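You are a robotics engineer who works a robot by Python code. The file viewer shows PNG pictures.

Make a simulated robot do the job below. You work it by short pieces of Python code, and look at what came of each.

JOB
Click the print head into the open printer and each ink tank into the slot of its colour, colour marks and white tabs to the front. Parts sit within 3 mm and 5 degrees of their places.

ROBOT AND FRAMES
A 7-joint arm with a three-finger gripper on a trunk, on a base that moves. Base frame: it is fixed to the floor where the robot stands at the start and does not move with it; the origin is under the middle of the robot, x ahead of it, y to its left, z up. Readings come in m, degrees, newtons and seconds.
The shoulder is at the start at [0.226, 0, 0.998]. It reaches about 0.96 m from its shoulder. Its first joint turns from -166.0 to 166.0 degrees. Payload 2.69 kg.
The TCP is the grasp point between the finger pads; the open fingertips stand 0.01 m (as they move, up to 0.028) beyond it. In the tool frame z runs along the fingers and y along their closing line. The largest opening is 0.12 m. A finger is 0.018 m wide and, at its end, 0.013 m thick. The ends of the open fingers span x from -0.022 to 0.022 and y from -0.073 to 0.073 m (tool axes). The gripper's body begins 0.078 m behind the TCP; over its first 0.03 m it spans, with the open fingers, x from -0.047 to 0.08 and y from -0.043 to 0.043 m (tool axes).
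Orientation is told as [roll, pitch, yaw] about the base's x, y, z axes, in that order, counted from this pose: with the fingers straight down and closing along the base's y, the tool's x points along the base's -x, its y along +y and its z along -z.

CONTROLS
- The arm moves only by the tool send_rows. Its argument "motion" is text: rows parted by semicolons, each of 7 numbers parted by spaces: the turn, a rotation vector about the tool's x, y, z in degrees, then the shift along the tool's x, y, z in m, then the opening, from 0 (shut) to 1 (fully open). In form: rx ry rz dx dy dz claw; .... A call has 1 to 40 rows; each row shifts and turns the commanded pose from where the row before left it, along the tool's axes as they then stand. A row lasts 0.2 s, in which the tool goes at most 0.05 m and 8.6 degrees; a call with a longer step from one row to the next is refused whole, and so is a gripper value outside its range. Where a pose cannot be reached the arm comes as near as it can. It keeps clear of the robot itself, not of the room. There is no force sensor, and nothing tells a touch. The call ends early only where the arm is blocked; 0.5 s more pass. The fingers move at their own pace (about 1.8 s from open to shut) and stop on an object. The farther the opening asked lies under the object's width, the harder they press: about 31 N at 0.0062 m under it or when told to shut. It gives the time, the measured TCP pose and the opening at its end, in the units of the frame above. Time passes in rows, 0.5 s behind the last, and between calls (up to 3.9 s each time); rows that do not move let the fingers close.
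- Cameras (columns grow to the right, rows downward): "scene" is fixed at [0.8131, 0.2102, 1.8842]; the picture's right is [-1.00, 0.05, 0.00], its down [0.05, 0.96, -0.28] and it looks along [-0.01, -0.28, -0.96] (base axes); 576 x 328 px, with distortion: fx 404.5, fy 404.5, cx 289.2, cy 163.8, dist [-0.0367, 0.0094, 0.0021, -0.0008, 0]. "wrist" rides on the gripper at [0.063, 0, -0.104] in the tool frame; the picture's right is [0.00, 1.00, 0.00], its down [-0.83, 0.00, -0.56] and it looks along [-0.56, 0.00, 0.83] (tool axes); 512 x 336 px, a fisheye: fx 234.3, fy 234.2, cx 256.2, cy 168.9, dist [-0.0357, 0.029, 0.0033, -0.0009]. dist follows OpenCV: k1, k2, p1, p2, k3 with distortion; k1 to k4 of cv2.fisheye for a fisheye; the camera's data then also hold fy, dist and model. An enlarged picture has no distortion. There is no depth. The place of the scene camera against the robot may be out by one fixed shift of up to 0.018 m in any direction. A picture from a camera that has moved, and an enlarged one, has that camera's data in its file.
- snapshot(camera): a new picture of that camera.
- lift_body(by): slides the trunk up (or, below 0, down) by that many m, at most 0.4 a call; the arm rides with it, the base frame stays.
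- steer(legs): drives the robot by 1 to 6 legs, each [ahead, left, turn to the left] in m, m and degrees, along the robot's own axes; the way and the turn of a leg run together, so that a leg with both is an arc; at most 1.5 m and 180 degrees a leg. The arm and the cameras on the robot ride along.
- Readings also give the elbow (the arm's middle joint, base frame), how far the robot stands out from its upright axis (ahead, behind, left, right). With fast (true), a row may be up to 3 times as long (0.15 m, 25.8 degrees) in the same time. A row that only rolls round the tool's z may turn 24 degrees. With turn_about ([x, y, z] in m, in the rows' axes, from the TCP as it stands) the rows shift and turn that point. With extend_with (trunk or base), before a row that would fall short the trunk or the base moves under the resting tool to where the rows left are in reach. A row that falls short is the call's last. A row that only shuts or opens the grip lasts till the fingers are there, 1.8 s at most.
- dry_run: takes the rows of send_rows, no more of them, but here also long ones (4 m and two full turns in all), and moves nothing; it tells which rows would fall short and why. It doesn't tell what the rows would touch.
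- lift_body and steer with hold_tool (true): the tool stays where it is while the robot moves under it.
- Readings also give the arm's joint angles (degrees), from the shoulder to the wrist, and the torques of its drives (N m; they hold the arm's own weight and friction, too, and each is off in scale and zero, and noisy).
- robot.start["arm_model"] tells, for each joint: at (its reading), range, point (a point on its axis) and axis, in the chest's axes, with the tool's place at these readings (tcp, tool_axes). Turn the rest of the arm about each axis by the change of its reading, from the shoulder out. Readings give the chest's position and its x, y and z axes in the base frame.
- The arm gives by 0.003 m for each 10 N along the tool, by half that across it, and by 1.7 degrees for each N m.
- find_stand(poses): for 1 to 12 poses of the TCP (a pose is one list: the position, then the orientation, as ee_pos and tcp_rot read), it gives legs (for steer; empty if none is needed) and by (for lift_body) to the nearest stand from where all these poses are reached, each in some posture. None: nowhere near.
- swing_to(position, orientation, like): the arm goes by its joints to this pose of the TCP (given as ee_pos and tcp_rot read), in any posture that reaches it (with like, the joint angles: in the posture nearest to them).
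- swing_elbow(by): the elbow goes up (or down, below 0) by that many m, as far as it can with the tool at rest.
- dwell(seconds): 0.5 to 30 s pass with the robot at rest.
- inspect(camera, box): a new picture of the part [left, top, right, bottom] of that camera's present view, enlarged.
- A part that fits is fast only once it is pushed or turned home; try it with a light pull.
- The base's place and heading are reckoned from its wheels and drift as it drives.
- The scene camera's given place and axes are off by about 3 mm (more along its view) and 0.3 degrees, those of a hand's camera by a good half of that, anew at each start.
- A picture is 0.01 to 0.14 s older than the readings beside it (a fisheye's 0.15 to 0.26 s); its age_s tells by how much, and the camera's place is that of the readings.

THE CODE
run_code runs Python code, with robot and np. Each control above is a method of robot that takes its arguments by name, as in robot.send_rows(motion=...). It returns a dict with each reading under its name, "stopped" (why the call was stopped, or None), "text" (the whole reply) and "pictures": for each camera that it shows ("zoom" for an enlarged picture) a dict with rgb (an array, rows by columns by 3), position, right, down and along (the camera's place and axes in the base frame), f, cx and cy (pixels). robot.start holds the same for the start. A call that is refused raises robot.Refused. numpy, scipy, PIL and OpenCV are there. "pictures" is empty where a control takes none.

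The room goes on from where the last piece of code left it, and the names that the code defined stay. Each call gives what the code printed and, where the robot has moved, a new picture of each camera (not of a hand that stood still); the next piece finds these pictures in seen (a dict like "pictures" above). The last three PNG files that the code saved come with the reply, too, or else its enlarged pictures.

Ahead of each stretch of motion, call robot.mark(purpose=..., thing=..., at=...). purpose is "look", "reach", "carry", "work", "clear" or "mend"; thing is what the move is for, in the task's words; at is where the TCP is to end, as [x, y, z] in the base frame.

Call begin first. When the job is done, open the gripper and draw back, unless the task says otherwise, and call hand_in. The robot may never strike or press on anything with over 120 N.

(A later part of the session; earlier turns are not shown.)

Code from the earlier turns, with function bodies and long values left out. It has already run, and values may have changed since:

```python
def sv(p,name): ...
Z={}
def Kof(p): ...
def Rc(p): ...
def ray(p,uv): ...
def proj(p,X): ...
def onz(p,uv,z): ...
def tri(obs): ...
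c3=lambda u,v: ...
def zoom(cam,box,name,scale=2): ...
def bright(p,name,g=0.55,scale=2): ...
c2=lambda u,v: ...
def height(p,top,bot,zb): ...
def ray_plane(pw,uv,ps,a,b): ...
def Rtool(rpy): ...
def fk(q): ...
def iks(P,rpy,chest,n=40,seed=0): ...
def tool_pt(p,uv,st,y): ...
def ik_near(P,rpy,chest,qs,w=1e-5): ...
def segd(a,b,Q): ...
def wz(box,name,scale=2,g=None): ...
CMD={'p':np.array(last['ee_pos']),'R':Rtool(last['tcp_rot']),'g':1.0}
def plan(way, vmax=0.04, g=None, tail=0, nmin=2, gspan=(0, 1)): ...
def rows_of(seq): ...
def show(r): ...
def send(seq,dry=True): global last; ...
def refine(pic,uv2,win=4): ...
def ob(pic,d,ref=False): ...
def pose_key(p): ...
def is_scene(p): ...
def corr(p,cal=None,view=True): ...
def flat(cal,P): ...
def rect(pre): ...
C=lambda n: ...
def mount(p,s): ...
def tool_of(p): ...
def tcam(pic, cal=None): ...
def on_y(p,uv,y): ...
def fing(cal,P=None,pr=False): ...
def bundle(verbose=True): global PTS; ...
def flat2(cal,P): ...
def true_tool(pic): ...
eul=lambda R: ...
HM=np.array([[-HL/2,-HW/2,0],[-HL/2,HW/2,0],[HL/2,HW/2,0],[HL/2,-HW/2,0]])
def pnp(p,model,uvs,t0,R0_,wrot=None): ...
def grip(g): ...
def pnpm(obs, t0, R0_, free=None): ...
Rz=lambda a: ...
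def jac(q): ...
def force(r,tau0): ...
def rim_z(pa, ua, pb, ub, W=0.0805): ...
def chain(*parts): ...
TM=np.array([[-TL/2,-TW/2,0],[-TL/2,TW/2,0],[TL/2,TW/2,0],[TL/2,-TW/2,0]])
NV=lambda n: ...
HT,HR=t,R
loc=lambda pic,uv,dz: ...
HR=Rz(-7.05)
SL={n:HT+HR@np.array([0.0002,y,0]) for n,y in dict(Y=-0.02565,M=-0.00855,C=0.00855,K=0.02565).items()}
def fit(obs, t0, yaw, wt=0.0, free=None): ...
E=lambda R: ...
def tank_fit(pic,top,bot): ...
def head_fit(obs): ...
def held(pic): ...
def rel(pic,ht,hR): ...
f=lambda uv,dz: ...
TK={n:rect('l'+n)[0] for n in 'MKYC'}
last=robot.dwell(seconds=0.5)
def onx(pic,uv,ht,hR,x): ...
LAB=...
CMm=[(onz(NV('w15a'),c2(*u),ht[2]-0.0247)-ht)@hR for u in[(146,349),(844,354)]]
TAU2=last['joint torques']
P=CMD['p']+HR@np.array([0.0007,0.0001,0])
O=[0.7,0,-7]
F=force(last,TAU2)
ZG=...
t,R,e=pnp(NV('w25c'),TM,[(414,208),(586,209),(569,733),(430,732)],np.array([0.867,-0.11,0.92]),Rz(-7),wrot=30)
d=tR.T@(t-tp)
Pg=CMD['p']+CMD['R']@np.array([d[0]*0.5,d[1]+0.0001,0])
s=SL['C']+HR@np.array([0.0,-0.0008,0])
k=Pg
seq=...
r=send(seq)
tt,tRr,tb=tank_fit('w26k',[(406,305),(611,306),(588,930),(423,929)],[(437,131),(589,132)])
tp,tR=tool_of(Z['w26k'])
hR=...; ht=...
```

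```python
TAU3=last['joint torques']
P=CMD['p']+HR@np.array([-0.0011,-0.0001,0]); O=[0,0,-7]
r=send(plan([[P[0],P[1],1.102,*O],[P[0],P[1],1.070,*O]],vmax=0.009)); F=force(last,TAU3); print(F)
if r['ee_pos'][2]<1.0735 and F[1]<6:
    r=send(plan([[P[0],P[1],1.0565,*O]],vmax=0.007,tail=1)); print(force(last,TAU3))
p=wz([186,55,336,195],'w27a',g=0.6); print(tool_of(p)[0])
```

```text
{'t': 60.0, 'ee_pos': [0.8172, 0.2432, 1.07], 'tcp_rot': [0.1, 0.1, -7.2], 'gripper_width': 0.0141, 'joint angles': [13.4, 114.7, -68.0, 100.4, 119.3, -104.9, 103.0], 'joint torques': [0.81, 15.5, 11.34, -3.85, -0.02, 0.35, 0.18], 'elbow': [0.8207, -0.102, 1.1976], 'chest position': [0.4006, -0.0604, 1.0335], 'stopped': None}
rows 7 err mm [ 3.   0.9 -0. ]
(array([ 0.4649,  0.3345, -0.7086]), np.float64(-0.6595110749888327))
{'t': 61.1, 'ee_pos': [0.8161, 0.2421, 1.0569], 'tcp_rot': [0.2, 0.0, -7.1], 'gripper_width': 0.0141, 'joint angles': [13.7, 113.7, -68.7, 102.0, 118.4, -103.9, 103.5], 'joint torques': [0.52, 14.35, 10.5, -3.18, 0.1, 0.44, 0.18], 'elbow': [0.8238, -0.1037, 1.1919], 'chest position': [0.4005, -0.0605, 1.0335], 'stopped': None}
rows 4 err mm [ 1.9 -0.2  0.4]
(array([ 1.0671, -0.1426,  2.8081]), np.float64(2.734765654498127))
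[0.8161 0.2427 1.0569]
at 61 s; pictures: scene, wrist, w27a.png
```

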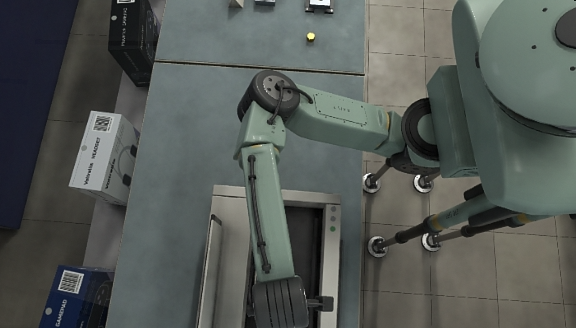

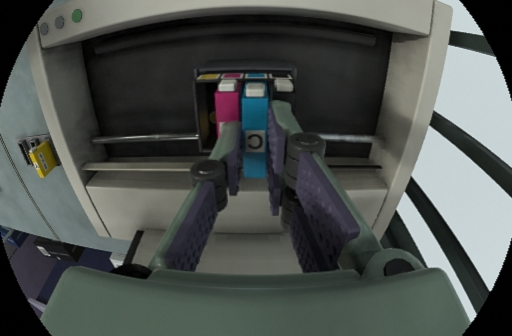

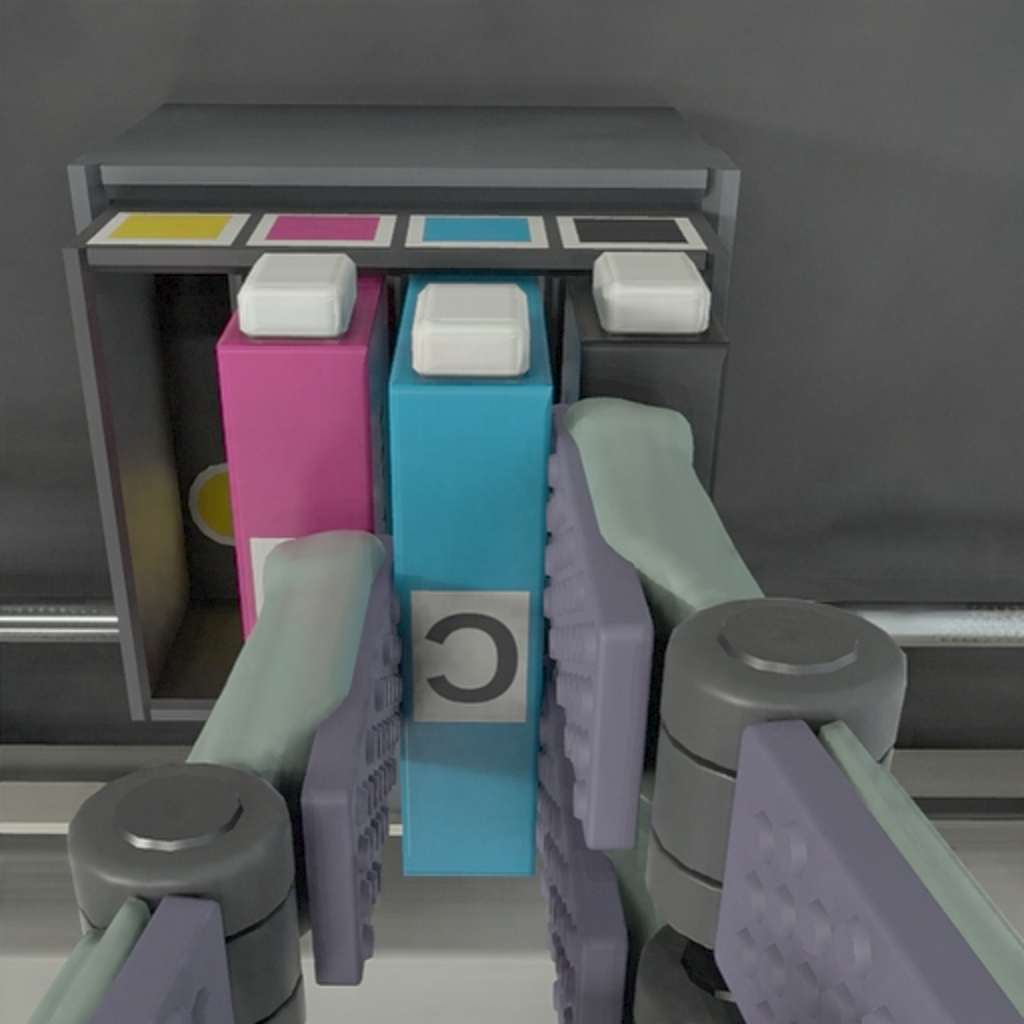

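```python
Pp=P+HR@np.array([0.0003,-0.0160,0])
robot.mark(purpose='work',thing='cyan ink tank',at=[Pp[0],Pp[1],1.054])
r=grip(0.16)
r=send(plan([[P[0],P[1],1.069,*O],[(P[0]+Pp[0])/2,(P[1]+Pp[1])/2,1.073,*O],[Pp[0],Pp[1],1.071,*O]],vmax=0.008,tail=1))
TAU4=last['joint torques']
p=wz([200,55,350,195],'w28a',g=0.6); print(tool_of(p)[0])
```

```text
{'t': 61.7, 'ee_pos': [0.8164, 0.242, 1.0562], 'tcp_rot': [0.2, -0.1, -7.1], 'gripper_width': 0.0193, 'joint angles': [13.7, 113.6, -68.8, 102.2, 118.3, -103.8, 103.6], 'joint torques': [0.39, 14.92, 11.36, -3.95, 0.08, 0.24, 0.15], 'elbow': [0.8265, -0.1052, 1.1895], 'chest position': [0.4006, -0.0604, 1.0334], 'stopped': None}
rows 1 err mm [ 2.2 -0.3 -0.3]
{'t': 63.2, 'ee_pos': [0.8145, 0.2268, 1.0711], 'tcp_rot': [0.2, -0.1, -7.2], 'gripper_width': 0.0193, 'joint angles': [15.9, 114.0, -66.2, 102.8, 119.7, -105.5, 103.3], 'joint torques': [0.18, 14.78, 11.0, -3.99, 0.1, 0.28, 0.18], 'elbow': [0.8195, -0.1191, 1.1943], 'chest position': [0.4006, -0.0605, 1.0335], 'stopped': None}
rows 7 err mm [1.9 0.4 0.1]
[0.8148 0.2261 1.0715]
at 63 s; pictures: scene, wrist, w28a.png
```

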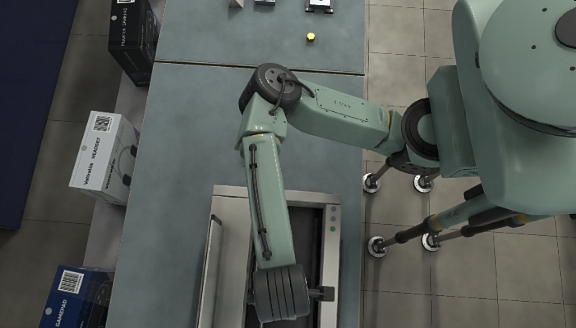

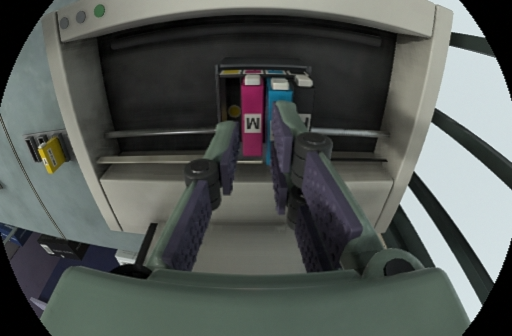

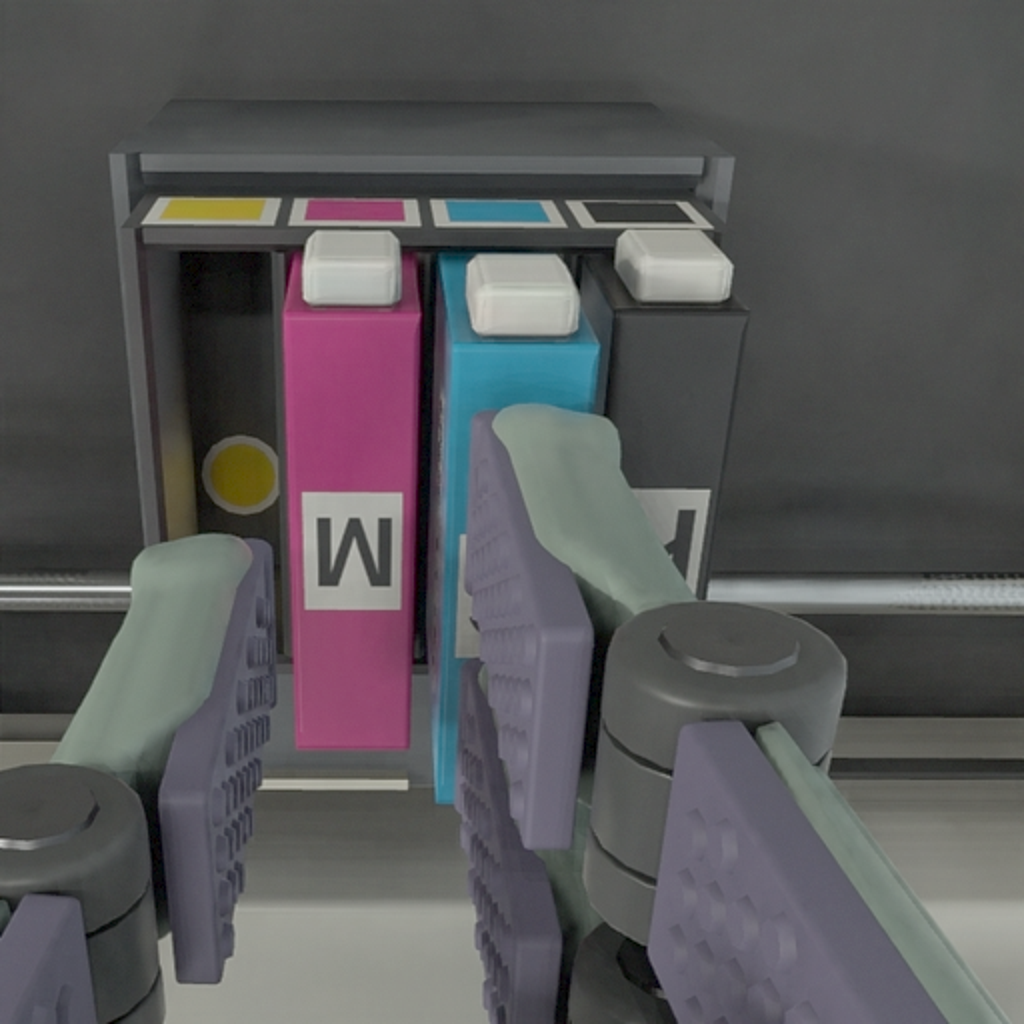

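```python
Pp=Pp+HR@np.array([0,-0.0012,0])
r=send(plan([[Pp[0],Pp[1],1.067,*O],[Pp[0],Pp[1],1.046,*O]],vmax=0.006,tail=1)); print(force(last,TAU4))
p=wz([200,55,350,195],'w29a',g=0.6); print(tool_of(p)[0])
```

```text
{'t': 65.0, 'ee_pos': [0.8139, 0.2246, 1.0533], 'tcp_rot': [0.9, -0.3, -7.1], 'gripper_width': 0.0193, 'joint angles': [17.1, 113.0, -67.2, 105.3, 118.6, -103.1, 103.6], 'joint torques': [0.52, 11.06, 5.05, -0.28, 0.65, -0.17, 0.15], 'elbow': [0.8219, -0.1234, 1.1849], 'chest position': [0.4, -0.0608, 1.0319], 'stopped': None}
rows 8 err mm [ 1.5 -0.6  7.3]
(array([ 2.1024,  2.6385, 17.651 ]), np.float64(18.32031543140075))
[0.8132 0.2247 1.0533]
at 65 s; pictures: scene, wrist, w29a.png
```

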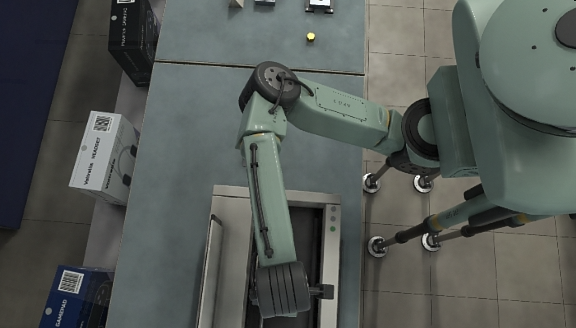

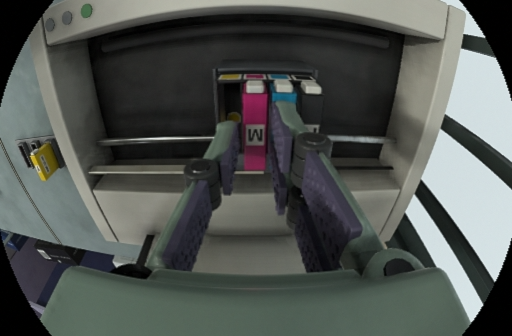

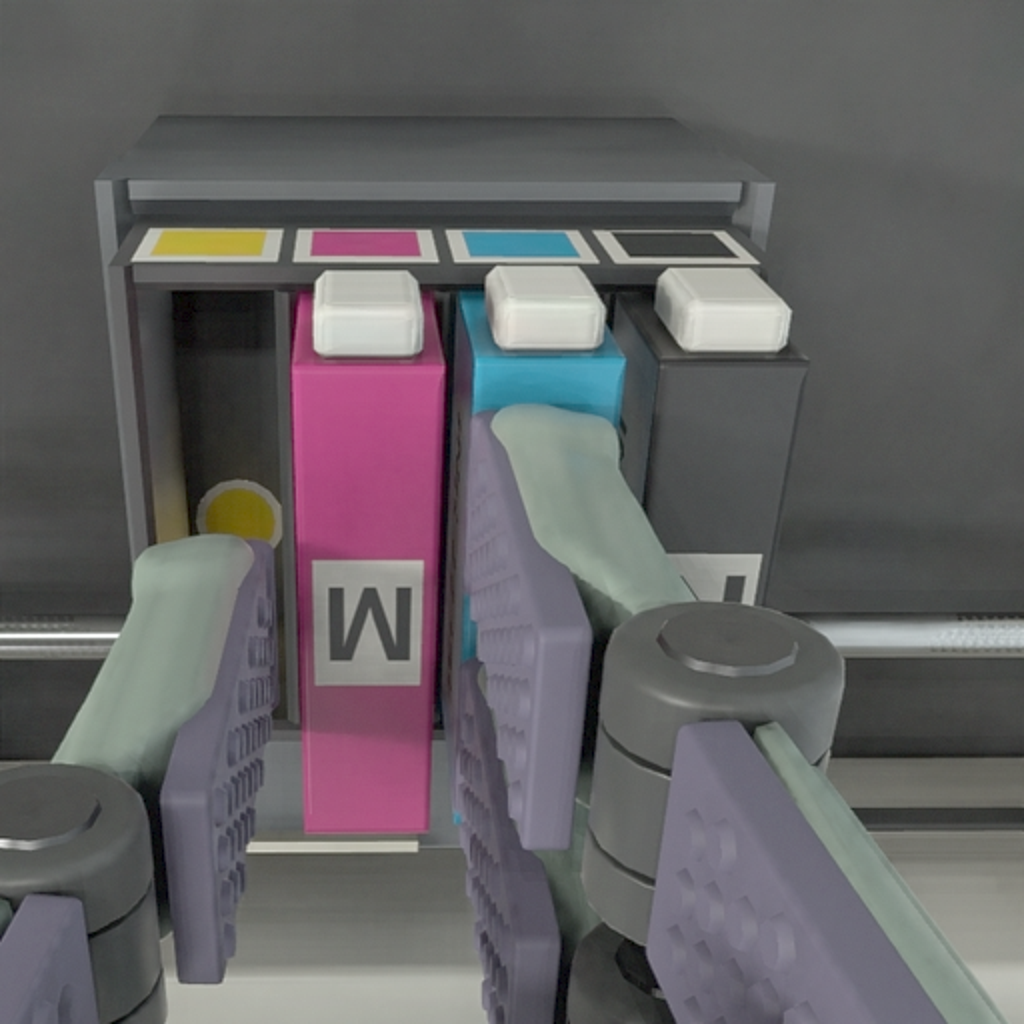

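```python
k=TK['Y']+HR@np.array([-0.0008,-0.0007,0]); c=CMD['p']
robot.mark(purpose='reach',thing='yellow ink tank',at=[k[0],k[1],ZG])
seq=chain(([[c[0],c[1]-0.001,1.068,-7],[0.822,0.16,1.078,-7],[0.848,-0.01,1.06,-7],[k[0]-0.001,k[1]+0.026,1.015,-7],[k[0],k[1],0.972,-7]],dict(vmax=0.042,g=0.3,gspan=(0.2,0.6))),
      ([[k[0],k[1],ZG,-7]],dict(vmax=0.018,tail=2)))
r=send(seq)
p=wz([196,70,316,220],'w30y',g=0.7)
p=zoom('scene',[255,268,310,318],'s30h'); bright(p,'s30h',0.6)
```

```text
{'t': 68.6, 'ee_pos': [0.8603, -0.1609, 0.9385], 'tcp_rot': [0.2, 0.1, -7.1], 'gripper_width': 0.0363, 'joint angles': [79.5, 100.3, -71.8, 124.0, 109.2, -98.8, 54.9], 'joint torques': [0.38, 14.43, 11.4, -2.91, 0.11, 0.25, 0.15], 'elbow': [0.5971, -0.4002, 1.1034], 'chest position': [0.4008, -0.0599, 1.03], 'stopped': None}
rows 18 err mm [ 0.4 -1.1  0. ]
at 69 s; pictures: scene, wrist, w30y.png, s30h.png
```

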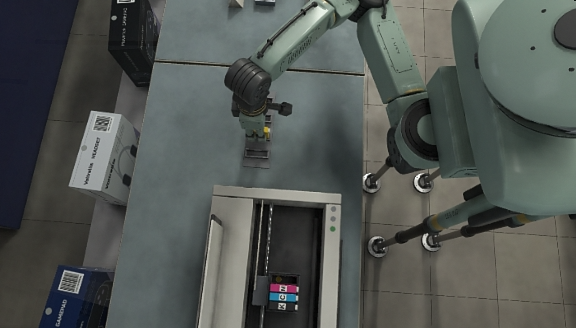

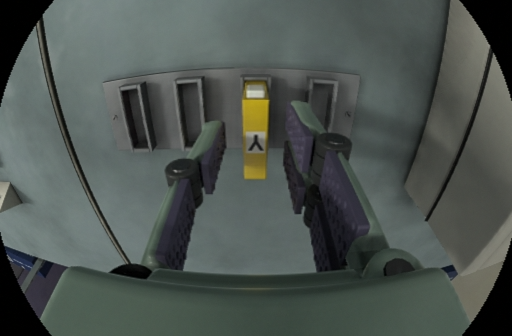

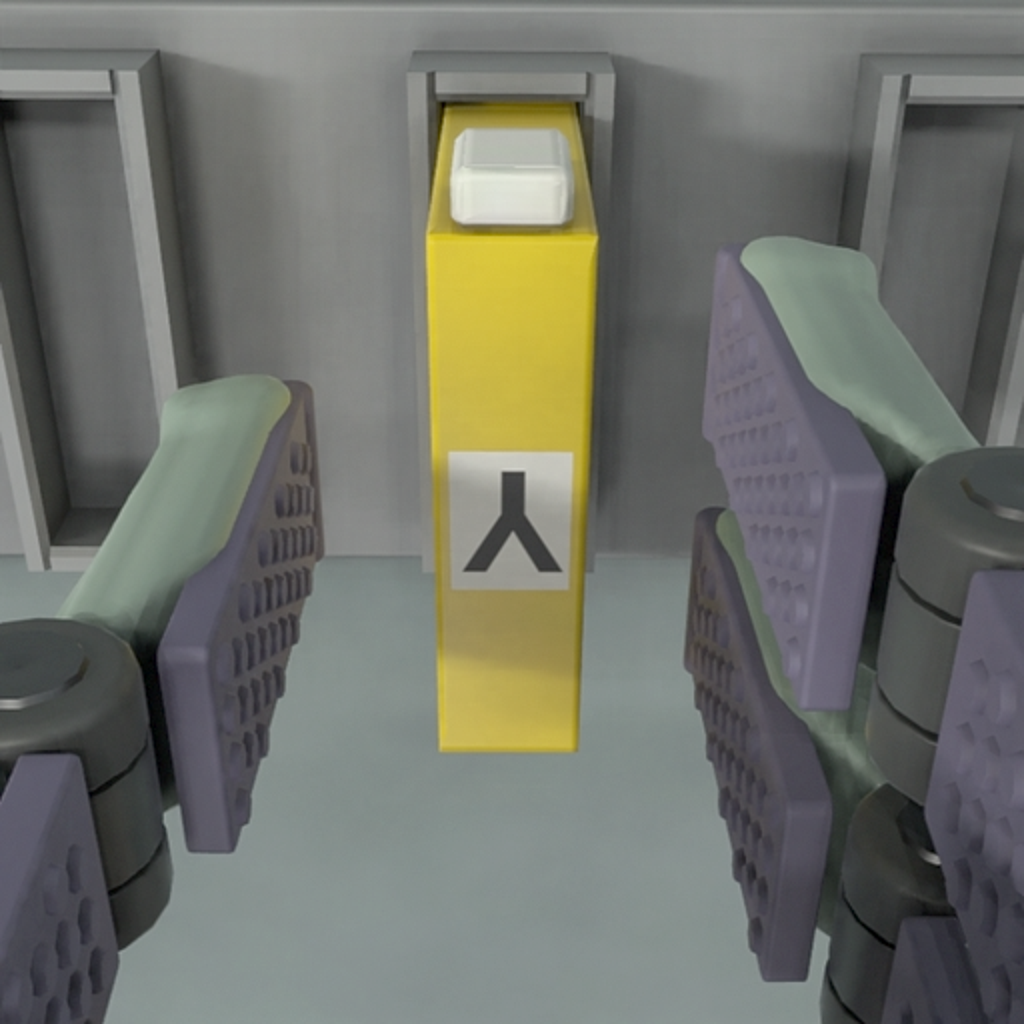

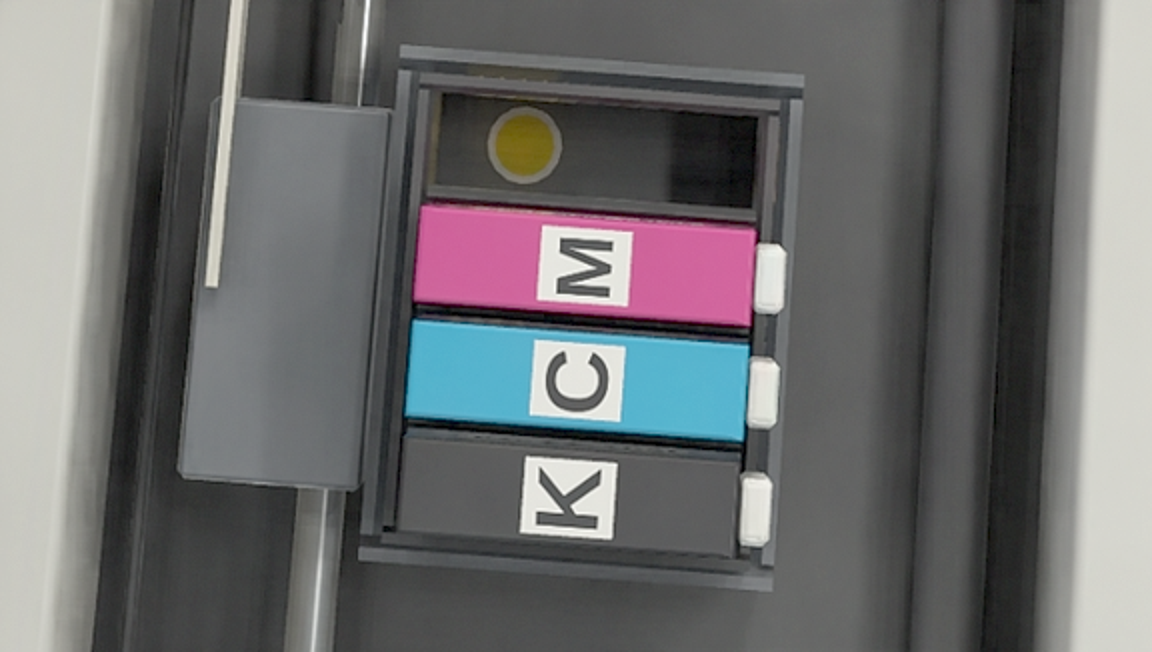

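```python
r=grip(0.0)
assert 0.011<r['gripper_width']<0.016
s=SL['Y']+HR@np.array([-0.0016,-0.0009,0]); k=CMD['p']
robot.mark(purpose='carry',thing='yellow ink tank',at=[s[0],s[1],1.056])
seq=chain(([[k[0],k[1],0.975,-7],[k[0]-0.002,k[1]+0.02,1.03,-7],[0.846,-0.04,1.092,-7],[0.825,0.09,1.11,-7],[s[0],s[1],1.108,-7]],dict(vmax=0.04,tail=3)))
r=send(seq)
if r: p=wz([216,45,346,135],'w31a',g=0.6); p=wz([216,65,296,190],'w31k',g=0.6)
```

```text
{'t': 69.6, 'ee_pos': [0.8604, -0.1599, 0.9384], 'tcp_rot': [0.2, 0.1, -7.1], 'gripper_width': 0.0141, 'joint angles': [79.4, 100.3, -71.8, 123.9, 109.2, -98.9, 54.8], 'joint torques': [0.31, 14.2, 11.08, -2.93, 0.08, 0.24, 0.16], 'elbow': [0.5971, -0.4002, 1.1034], 'chest position': [0.4008, -0.0599, 1.03], 'stopped': None}
rows 1 err mm [ 0.5 -0.1 -0.1]
{'t': 73.1, 'ee_pos': [0.8118, 0.2091, 1.1085], 'tcp_rot': [0.2, 0.1, -7.1], 'gripper_width': 0.0141, 'joint angles': [18.8, 117.7, -63.1, 100.4, 124.0, -107.8, 101.1], 'joint torques': [0.45, 15.03, 10.52, -4.57, 0.17, 0.24, 0.1], 'elbow': [0.8039, -0.1289, 1.2113], 'chest position': [0.4009, -0.0599, 1.0304], 'stopped': None}
rows 17 err mm [2.3 0.6 0.5]
at 73 s; pictures: scene, wrist, w31a.png, w31k.png
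```

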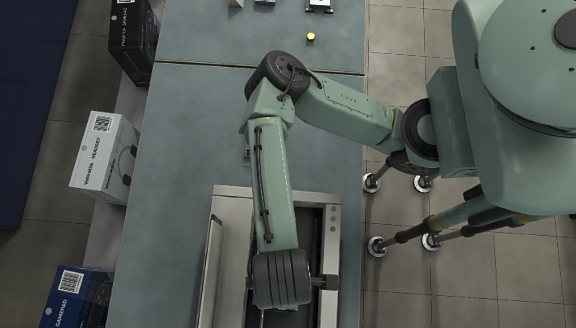

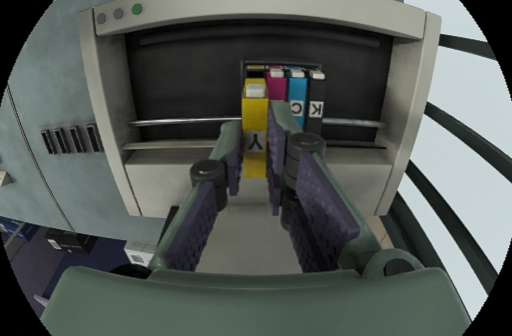

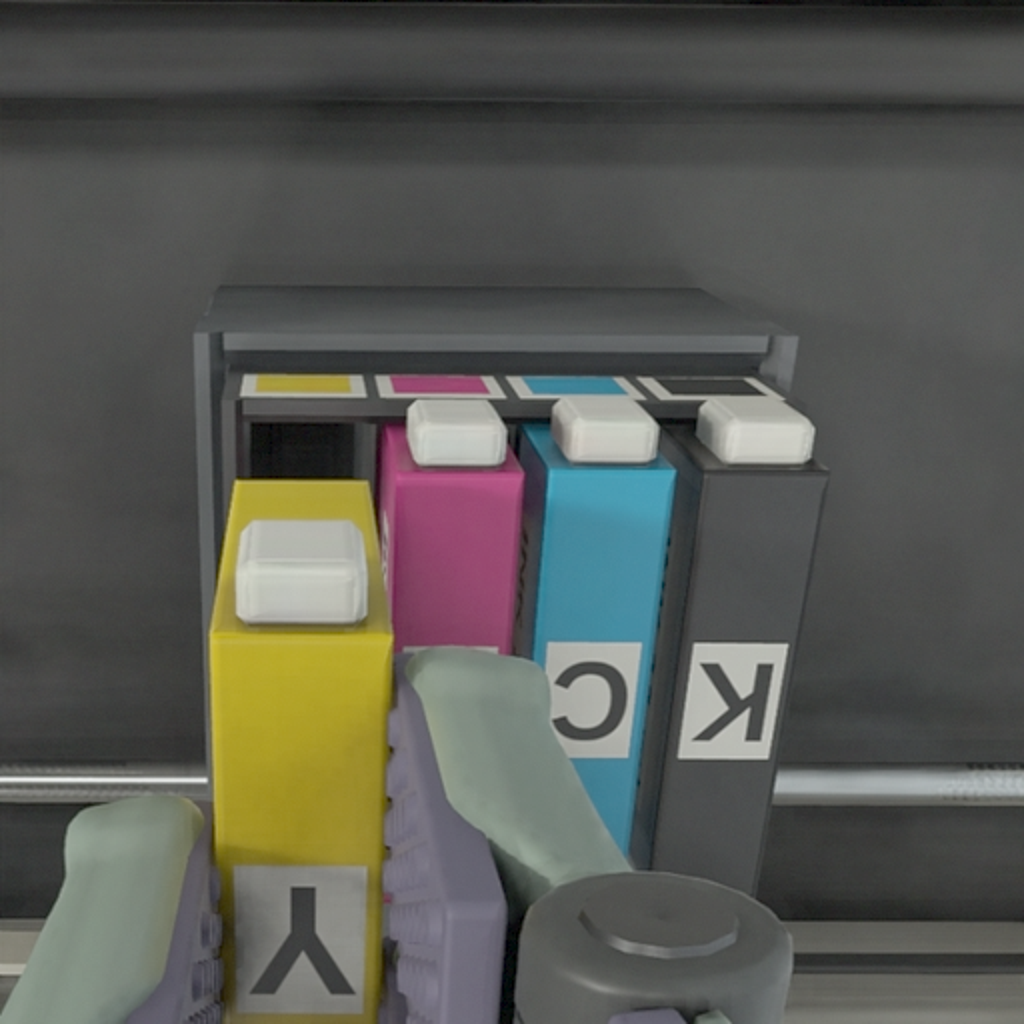

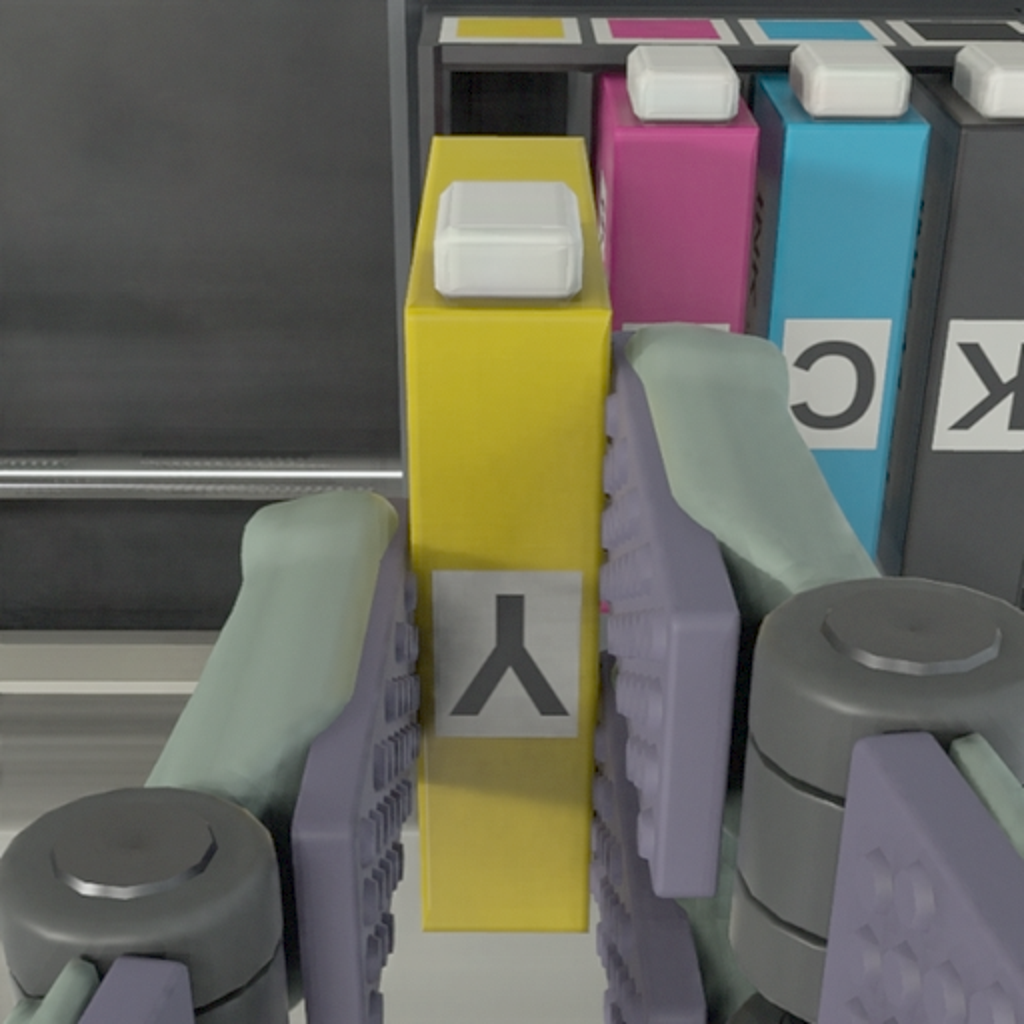

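```python
tt,tRr,tb=tank_fit('w31k',[(407,308),(612,309),(588,932),(424,931)],[(433,137),(585,138)])
tp,tR=tool_of(Z['w31k']); inT=(tR.T@(tt-tp),tR.T@tRr)
ht,hR=head_fit([('w31a',HM[0],(221,399)),('w31a',CMm[0],(195,332)),('w31a',CMm[1],(798,336))]+[('w31a',LAB[i],u) for i,u in [(0,(240,397)),(1,(367,398)),(2,(379,398)),(3,(506,399)),(4,(518,399)),(5,(645,400)),(6,(657,400)),(7,(784,401))]]+[('w31a',[-0.0061,0.0202,0.0225],(693,643)),('w31a',[0.0079,0.0202,0.0225],(678,758)),('w31a',[0.0079,0.0313,0.0225],(770,759))])
rel('w31a',ht,hR)
for dz in(0.022,0.023):
    print('M',[((onz(NV('w31a'),c2(*u),ht[2]+dz)-ht)@hR*1000).round(2) for u in[(395,471),(523,472)]],'C',[((onz(NV('w31a'),c2(*u),ht[2]+dz)-ht)@hR*1000).round(2) for u in[(548,467),(675,469)]],'K',[((onz(NV('w31a'),c2(*u),ht[2]+dz)-ht)@hR*1000).round(2) for u in[(703,470),(829,471)]])
```

```text
tank top [0.8104 0.2093 1.0883] [ 0.09 -0.41 -7.22] err 1.16 bottom [0.8108 0.2093 1.0313] | tool [0.8101 0.2094 1.1058] [ 0.2   0.24 -7.14] in tool [-0.0004 -0.0001  0.0176]
head [0.8136 0.235  1.0017] [ 0.03 -0.21 -6.99] err 2.06
bottom in head frame (mm) [  0.46 -25.79  29.57] top [  0.27 -25.84  86.57] rel rot [ 0.06 -0.2  -0.24]
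M [array([-25.12, -15.31,  22.1 ]), array([-25.04,  -1.05,  22.09])] C [array([-25.57,   1.69,  22.09]), array([-25.39,  15.84,  22.09])] K [array([-25.29,  18.97,  22.08]), array([-25.22,  33.03,  22.08])]
M [array([-25.31, -15.36,  23.1 ]), array([-25.23,  -1.19,  23.09])] C [array([-25.76,   1.54,  23.1 ]), array([-25.58,  15.62,  23.09])] K [array([-25.48,  18.73,  23.08]), array([-25.41,  32.72,  23.08])]
at 73 s; pictures: none, as the robot has not moved
```

```python
TAU5=last['joint torques']
P=CMD['p']+HR@np.array([0.0001,0.0003,0]); O=[0,0,-6.85]
r=send(plan([[P[0],P[1],1.070,*O]],vmax=0.009)); F=force(last,TAU5); print(F)
if r['ee_pos'][2]<1.0735 and F[1]<6:
    r=send(plan([[P[0],P[1],1.0565,*O]],vmax=0.007,tail=1)); print(force(last,TAU5))
p=wz([216,55,366,195],'w32a',g=0.6); print(tool_of(p)[0])
```

```text
{'t': 74.9, 'ee_pos': [0.8126, 0.2099, 1.0683], 'tcp_rot': [0.2, 0.1, -7.1], 'gripper_width': 0.0141, 'joint angles': [19.5, 114.6, -65.3, 105.3, 121.4, -104.6, 102.5], 'joint torques': [0.58, 14.11, 10.87, -4.19, 0.03, 0.3, 0.11], 'elbow': [0.8138, -0.137, 1.1943], 'chest position': [0.4008, -0.0599, 1.0304], 'stopped': None}
rows 7 err mm [ 2.9  1.2 -1.7]
(array([0.2365, 0.0565, 0.7775]), np.float64(0.7866667847773917))
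{'t': 76.0, 'ee_pos': [0.812, 0.2075, 1.0577], 'tcp_rot': [0.2, 0.1, -7.1], 'gripper_width': 0.0141, 'joint angles': [19.7, 113.7, -66.1, 106.6, 120.5, -103.7, 102.9], 'joint torques': [0.41, 13.67, 9.99, -3.75, -0.05, 0.34, 0.15], 'elbow': [0.8178, -0.1388, 1.1872], 'chest position': [0.4007, -0.06, 1.0304], 'stopped': None}
rows 4 err mm [ 2.3 -1.2  1.2]
(array([ 0.2396, -0.3639,  3.4197]), np.float64(3.3234332309956223))
[0.8108 0.2084 1.0602]
at 76 s; pictures: scene, wrist, w32a.png
```

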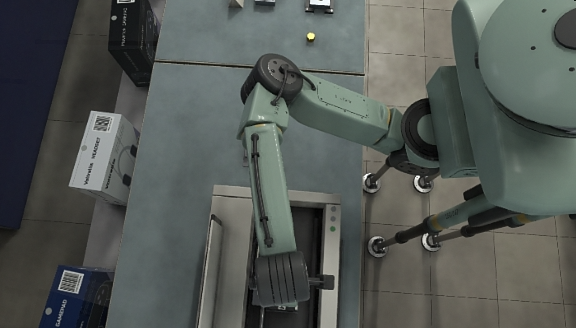

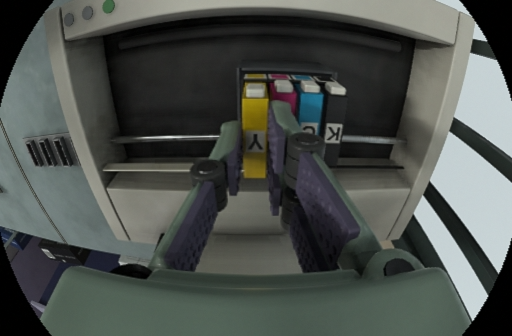

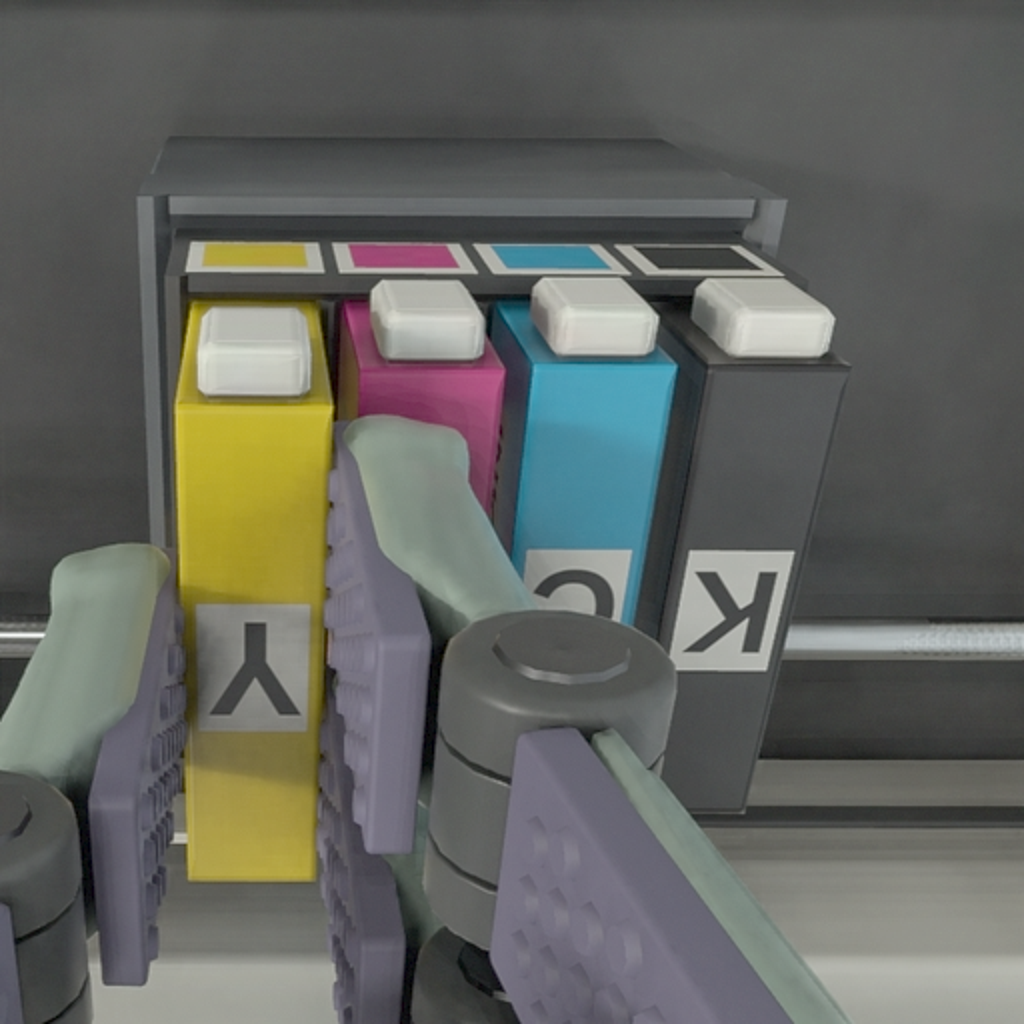

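```python
Pp=P+HR@np.array([0.0005,-0.0170,0])
robot.mark(purpose='work',thing='yellow ink tank',at=[Pp[0],Pp[1],1.054])
r=grip(0.16); TAU6=last['joint torques']
seq=chain(([[P[0],P[1],1.070,*O],[(P[0]+Pp[0])/2,(P[1]+Pp[1])/2,1.074,*O],[Pp[0],Pp[1],1.071,*O]],dict(vmax=0.008)),([[Pp[0],Pp[1],1.0455,*O]],dict(vmax=0.006,tail=1)))
r=send(seq); print(force(last,TAU6))
p=wz([236,55,386,195],'w33a',g=0.6); print(tool_of(p)[0])
```

```text
{'t': 76.6, 'ee_pos': [0.8112, 0.2085, 1.0561], 'tcp_rot': [0.2, 0.1, -7.1], 'gripper_width': 0.0191, 'joint angles': [19.8, 113.6, -66.2, 106.8, 120.4, -103.6, 103.0], 'joint torques': [0.35, 14.45, 11.12, -4.28, 0.09, 0.23, 0.16], 'elbow': [0.8159, -0.1402, 1.1862], 'chest position': [0.4008, -0.0599, 1.0304], 'stopped': None}
rows 1 err mm [ 1.5 -0.2 -0.4]
{'t': 79.5, 'ee_pos': [0.8095, 0.1924, 1.0533], 'tcp_rot': [1.0, -0.1, -7.3], 'gripper_width': 0.0187, 'joint angles': [22.7, 112.0, -64.4, 109.7, 120.0, -103.6, 103.2], 'joint torques': [0.1, 10.14, 4.69, -0.32, 0.5, 0.19, 0.18], 'elbow': [0.8183, -0.1571, 1.1776], 'chest position': [0.3996, -0.0606, 1.0315], 'stopped': None}
rows 14 err mm [1.4 0.6 7.8]
(array([ 1.6227,  0.1992, 20.8746]), np.float64(20.98996404877445))
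[0.8091 0.1921 1.0536]
at 80 s; pictures: scene, wrist, w33a.png
```

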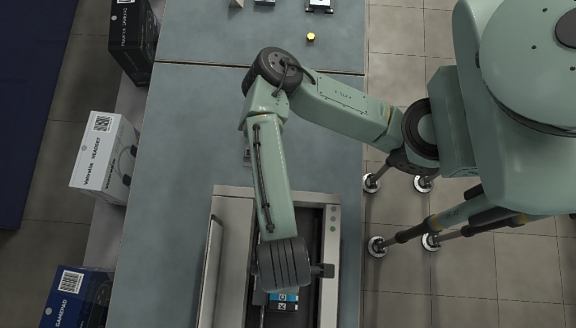

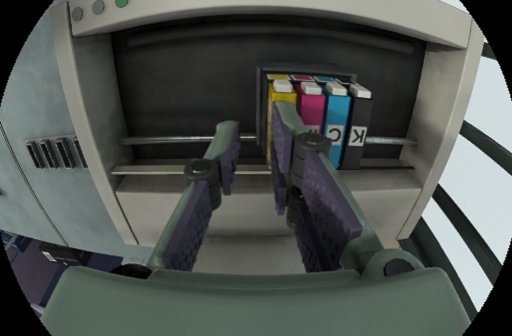

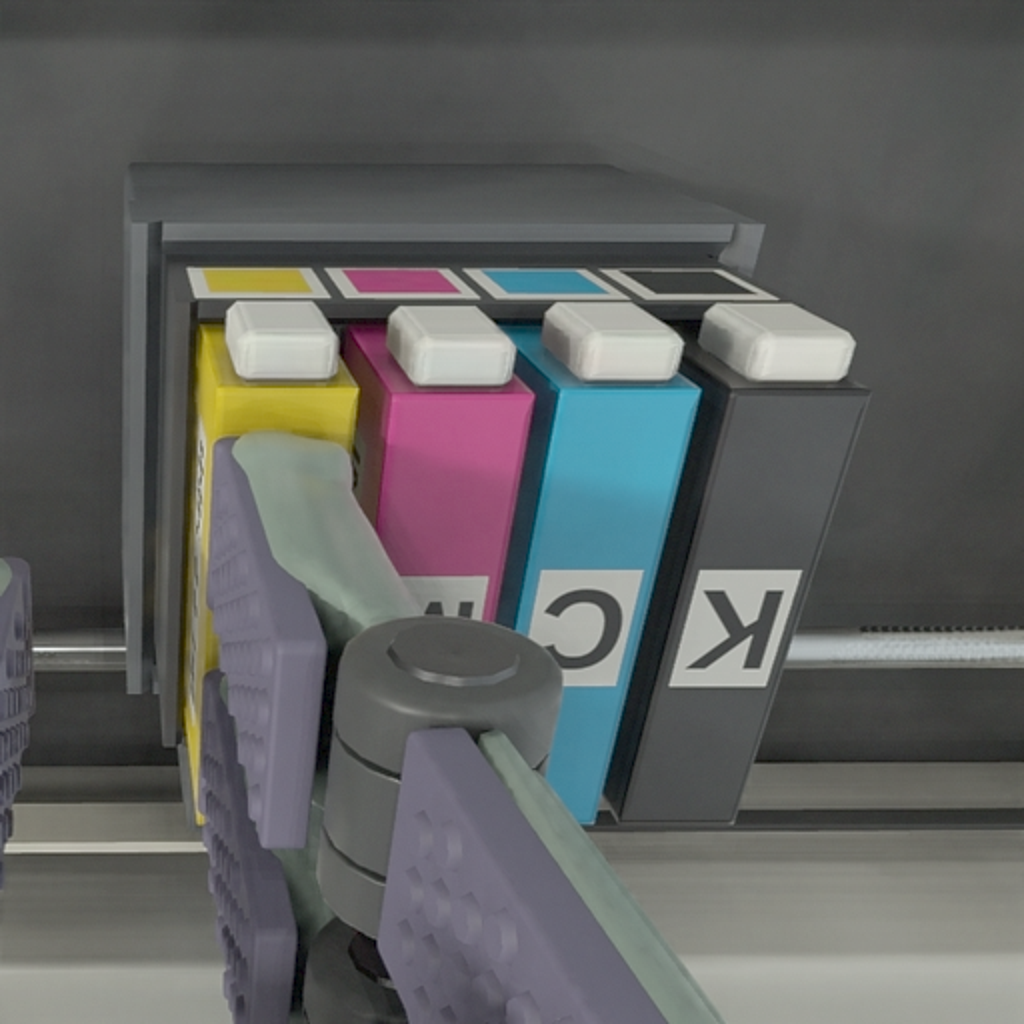

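```python
c=CMD['p']
robot.mark(purpose='clear',thing='yellow ink tank',at=[0.77,0.04,1.10])
r=send(plan([[c[0],c[1]-0.001,1.075,-7],[0.795,0.13,1.098,-7],[0.77,0.04,1.10,-7]],vmax=0.03,g=1.0,gspan=(0.15,0.7),tail=3))
p=zoom('scene',[255,268,310,318],'s34h'); bright(p,'s34h',0.7)
p=wz([385,85,475,185],'w34a',g=0.7)
```

```text
{'t': 82.0, 'ee_pos': [0.7711, 0.0389, 1.0998], 'tcp_rot': [0.0, 0.1, -7.1], 'gripper_width': 0.1195, 'joint angles': [47.8, 110.3, -47.1, 120.4, 132.3, -111.9, 96.4], 'joint torques': [-0.18, 12.85, 8.76, -5.48, 0.09, 0.25, 0.16], 'elbow': [0.7413, -0.2875, 1.1769], 'chest position': [0.4008, -0.0601, 1.0299], 'stopped': None}
rows 12 err mm [ 1.1 -1.1 -0.2]
at 82 s; pictures: scene, wrist, s34h.png, w34a.png
```

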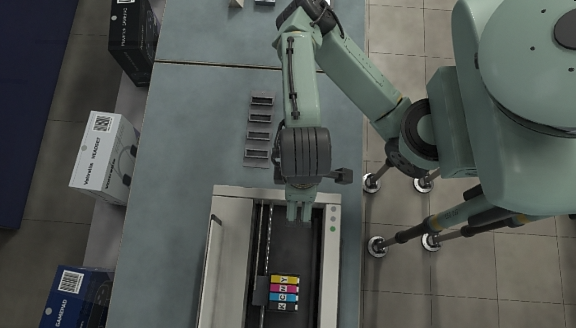

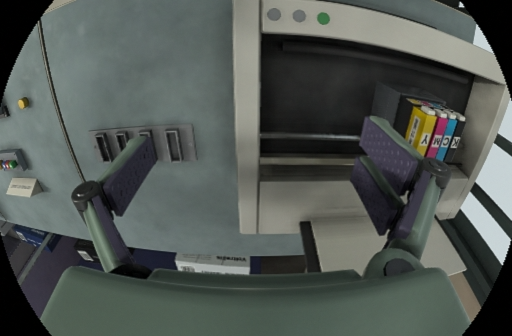

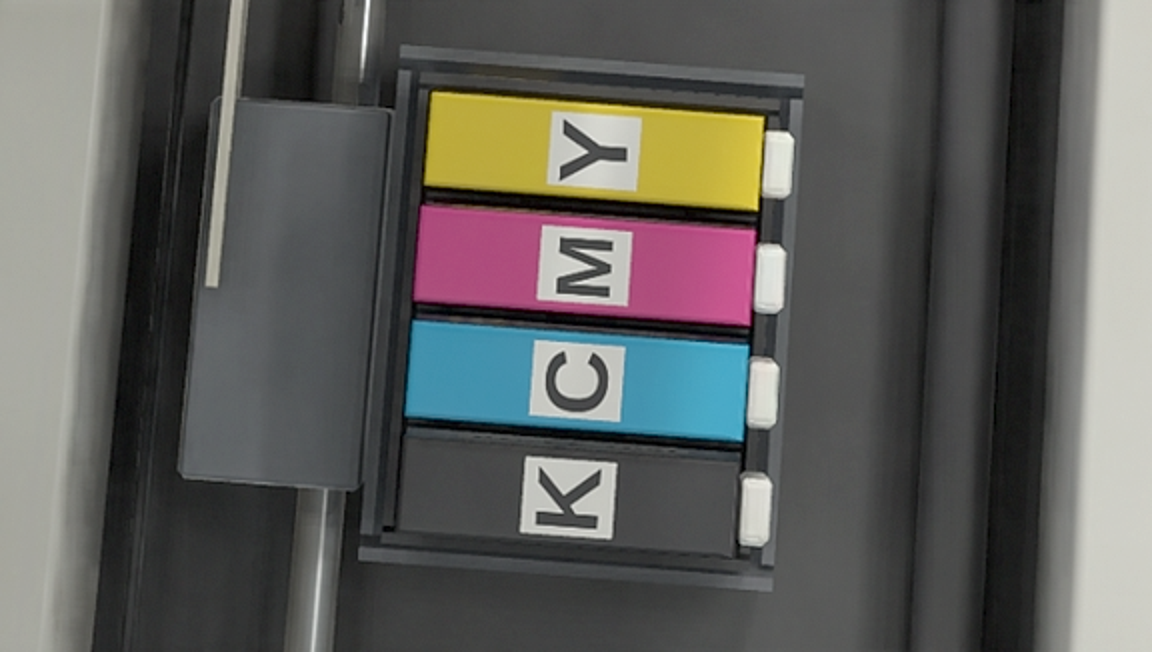

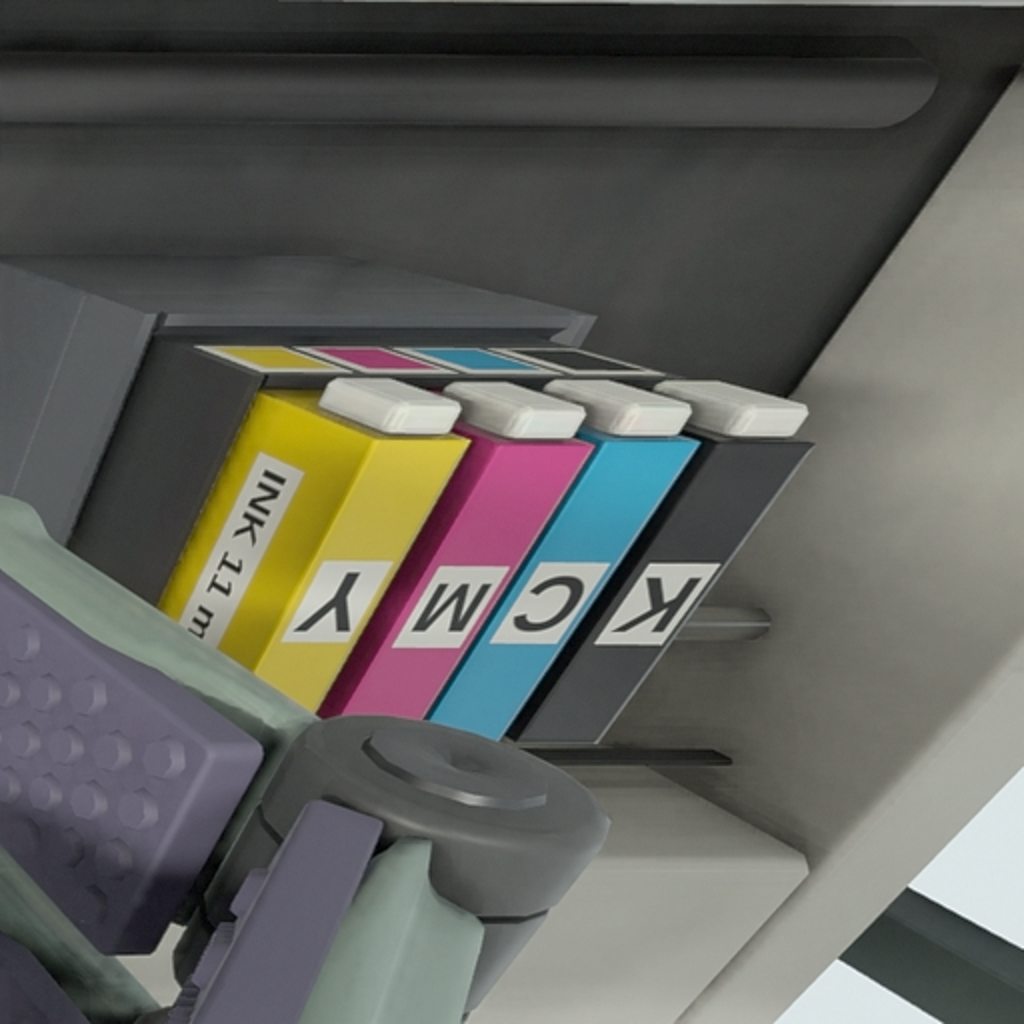

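```python
Wl={'Y':[(324,562),(393,562),(350,642),(283,641)],'M':[(439,566),(508,567),(459,648),(392,647)],'C':[(540,562),(609,563),(558,644),(491,643)],'K':[(650,563),(720,564),(662,645),(595,644)]}
Sl={'Y':[(641,117),(637,192),(547,185),(552,111)],'M':[(633,231),(628,307),(537,300),(542,224)],'C':[(626,346),(621,422),(529,415),(535,339)],'K':[(618,462),(612,540),(520,533),(526,456)]}
for n in 'YMCK':
    X=np.array([tri([(C('w34a'),refine('w34a',a)),(C('s34h'),refine('s34h',b))])[0] for a,b in zip(Wl[n],Sl[n])])
    print(n,((X.mean(0)-HT)@HR*1000).round(2),'z',X[:,2].round(4))
print('carriage corner',tri([(C('w34a'),c2(153,314)),(C('s34h'),c2(804,75))]),tri([(C('w34a'),c2(597,316)),(C('s34h'),c2(772,591))]))
print('head corner',tri([(C('w34a'),c2(263,374)),(C('s12h'),c2(780,101))]))
print('table seam corner',tri([(C('w1p'),c2(482,233)),(C('s2g'),c2(1034,359))]))
print('table at printer foot',tri([(C('fr2'),c2(40,360)),(C('w3w'),c2(298,353))]))
```

```text
Y [ -0.19 -25.95  23.46] z [1.0273 1.0274 1.0278 1.0278]
M [ 0.06 -8.86 24.68] z [1.0288 1.0288 1.029  1.0287]
C [-0.15  8.14 23.47] z [1.0273 1.0274 1.0279 1.0278]
K [-0.1  25.14 23.61] z [1.0276 1.0279 1.0279 1.0276]
carriage corner (array([0.7759, 0.1988, 0.9806]), [0.0003, 0.0003]) (array([0.7858, 0.2784, 0.9792]), [0.0002, 0.0002])
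head corner (array([0.7806, 0.2029, 1.0045]), [0.0003, 0.0003])
table seam corner (array([ 0.5613, -0.3266,  0.8558]), [0.0, 0.0])
table at printer foot (array([0.9616, 0.0006, 0.8523]), [0.0035, 0.0035])
at 82 s; pictures: none, as the robot has not moved
```

```python
for pic,top,bot in [('w14k',[(401,286),(615,287),(591,927),(420,926)],[(429,99),(582,101)]),('w21k',[(402,271),(618,272),(593,917),(421,916)],[(423,89),(581,90)]),('w26k',[(406,305),(611,306),(588,930),(423,929)],[(437,131),(589,132)]),('w31k',[(407,308),(612,309),(588,932),(424,931)],[(433,137),(585,138)])]:
    p=NV(pic); tp,tR=tool_of(Z[pic])
    o=[(p,TM[i],top[i]) for i in range(4)]+[(p,(lambda h,i=i:TM[i]-[0,0,h[0]]),bot[i]) for i in range(2)]
    t,R,e,h=fit(o,tp-[0,0,0.015],-7,wt=300,free=[0.056]); print(pic,'tank height',h,E(R),round(e,2))
# slot floor from the colour dots: scene view against wrist views
for nm,us,uw in [('M',(516,253),('w11h',(437,620))),('C',(508,362),('w11h',(586,620))),('C',(508,362),('w14a',(578,699))),('Y',(524,145),('w26a',(243,619))),('Y',(524,145),('w22a',(340,681)))]:
    X,e=tri([(C('s12h'),c2(*us)),(C(uw[0]),c2(*uw[1]))]); print(nm,uw[0],((X-HT)@HR*1000).round(1),e)
for dz in(-.030,-.032,-.034): print(dz,'scene pitch',np.linalg.norm(onz(C('s12h'),c2(524,145),HT[2]+dz)-onz(C('s12h'),c2(499,473),HT[2]+dz))/3,'wrist pitch',np.linalg.norm(onz(C('w11h'),c2(235,620),HT[2]+dz)-onz(C('w11h'),c2(787,620),HT[2]+dz)),np.linalg.norm(onz(C('s12h'),c2(527,107),HT[2]+dz)-onz(C('s12h'),c2(496,513),HT[2]+dz)))
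for uv in [(440,28),(700,52),(880,70)]: print('table edge',ray_plane(C('wp'),c2(*uv),C('front'),c2(793,20),c2(780,650)))
# cyan tank height after it was let go, from its width
from scipy.optimize import brentq
def zw(pic,a,b):
    return brentq(lambda z:np.linalg.norm(onz(NV(pic),c2(*a),z)-onz(NV(pic),c2(*b),z))-0.014,0.95,1.1)
print('held',zw('w27a',(389,387),(553,388))-zw('w27a',(218,347),(366,348)),'let go',zw('w28a',(453,345),(599,346))-zw('w28a',(283,316),(421,317)))
```

```text
w14k tank height [0.0558] [-0.18 -0.04 -7.06] 0.98
w21k tank height [0.0546] [-0.53  0.05 -6.99] 2.75
w26k tank height [0.0551] [ 0.15  0.02 -7.17] 0.93
w31k tank height [0.0544] [ 0.05  0.03 -7.23] 0.7
M w11h [ 11.9  -8.8 -32.4] [0.0, 0.0]
C w11h [ 11.9   8.4 -32.4] [0.0001, 0.0001]
C w14a [ 11.7   8.  -28.4] [0.0002, 0.0002]
Y w26a [ 11.4 -27.  -29.5] [0.0012, 0.0012]
Y w22a [ 11.9 -26.2 -29.5] [0.0002, 0.0002]
-0.03 scene pitch 0.017147915137458225 wrist pitch 0.06300182055205113 0.06367388966508707
-0.032 scene pitch 0.017185942415265457 wrist pitch 0.06380896621371115 0.06381509311005129
-0.034 scene pitch 0.017223969693072716 wrist pitch 0.06461611187537109 0.06395629655501553
table edge [0.6153 0.1055 0.8596]
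table edge [0.6388 0.3001 0.8583]
table edge [0.6563 0.4429 0.8586]
held 0.015130385845990135 let go 0.009646162095178212
at 82 s; pictures: none, as the robot has not moved
```

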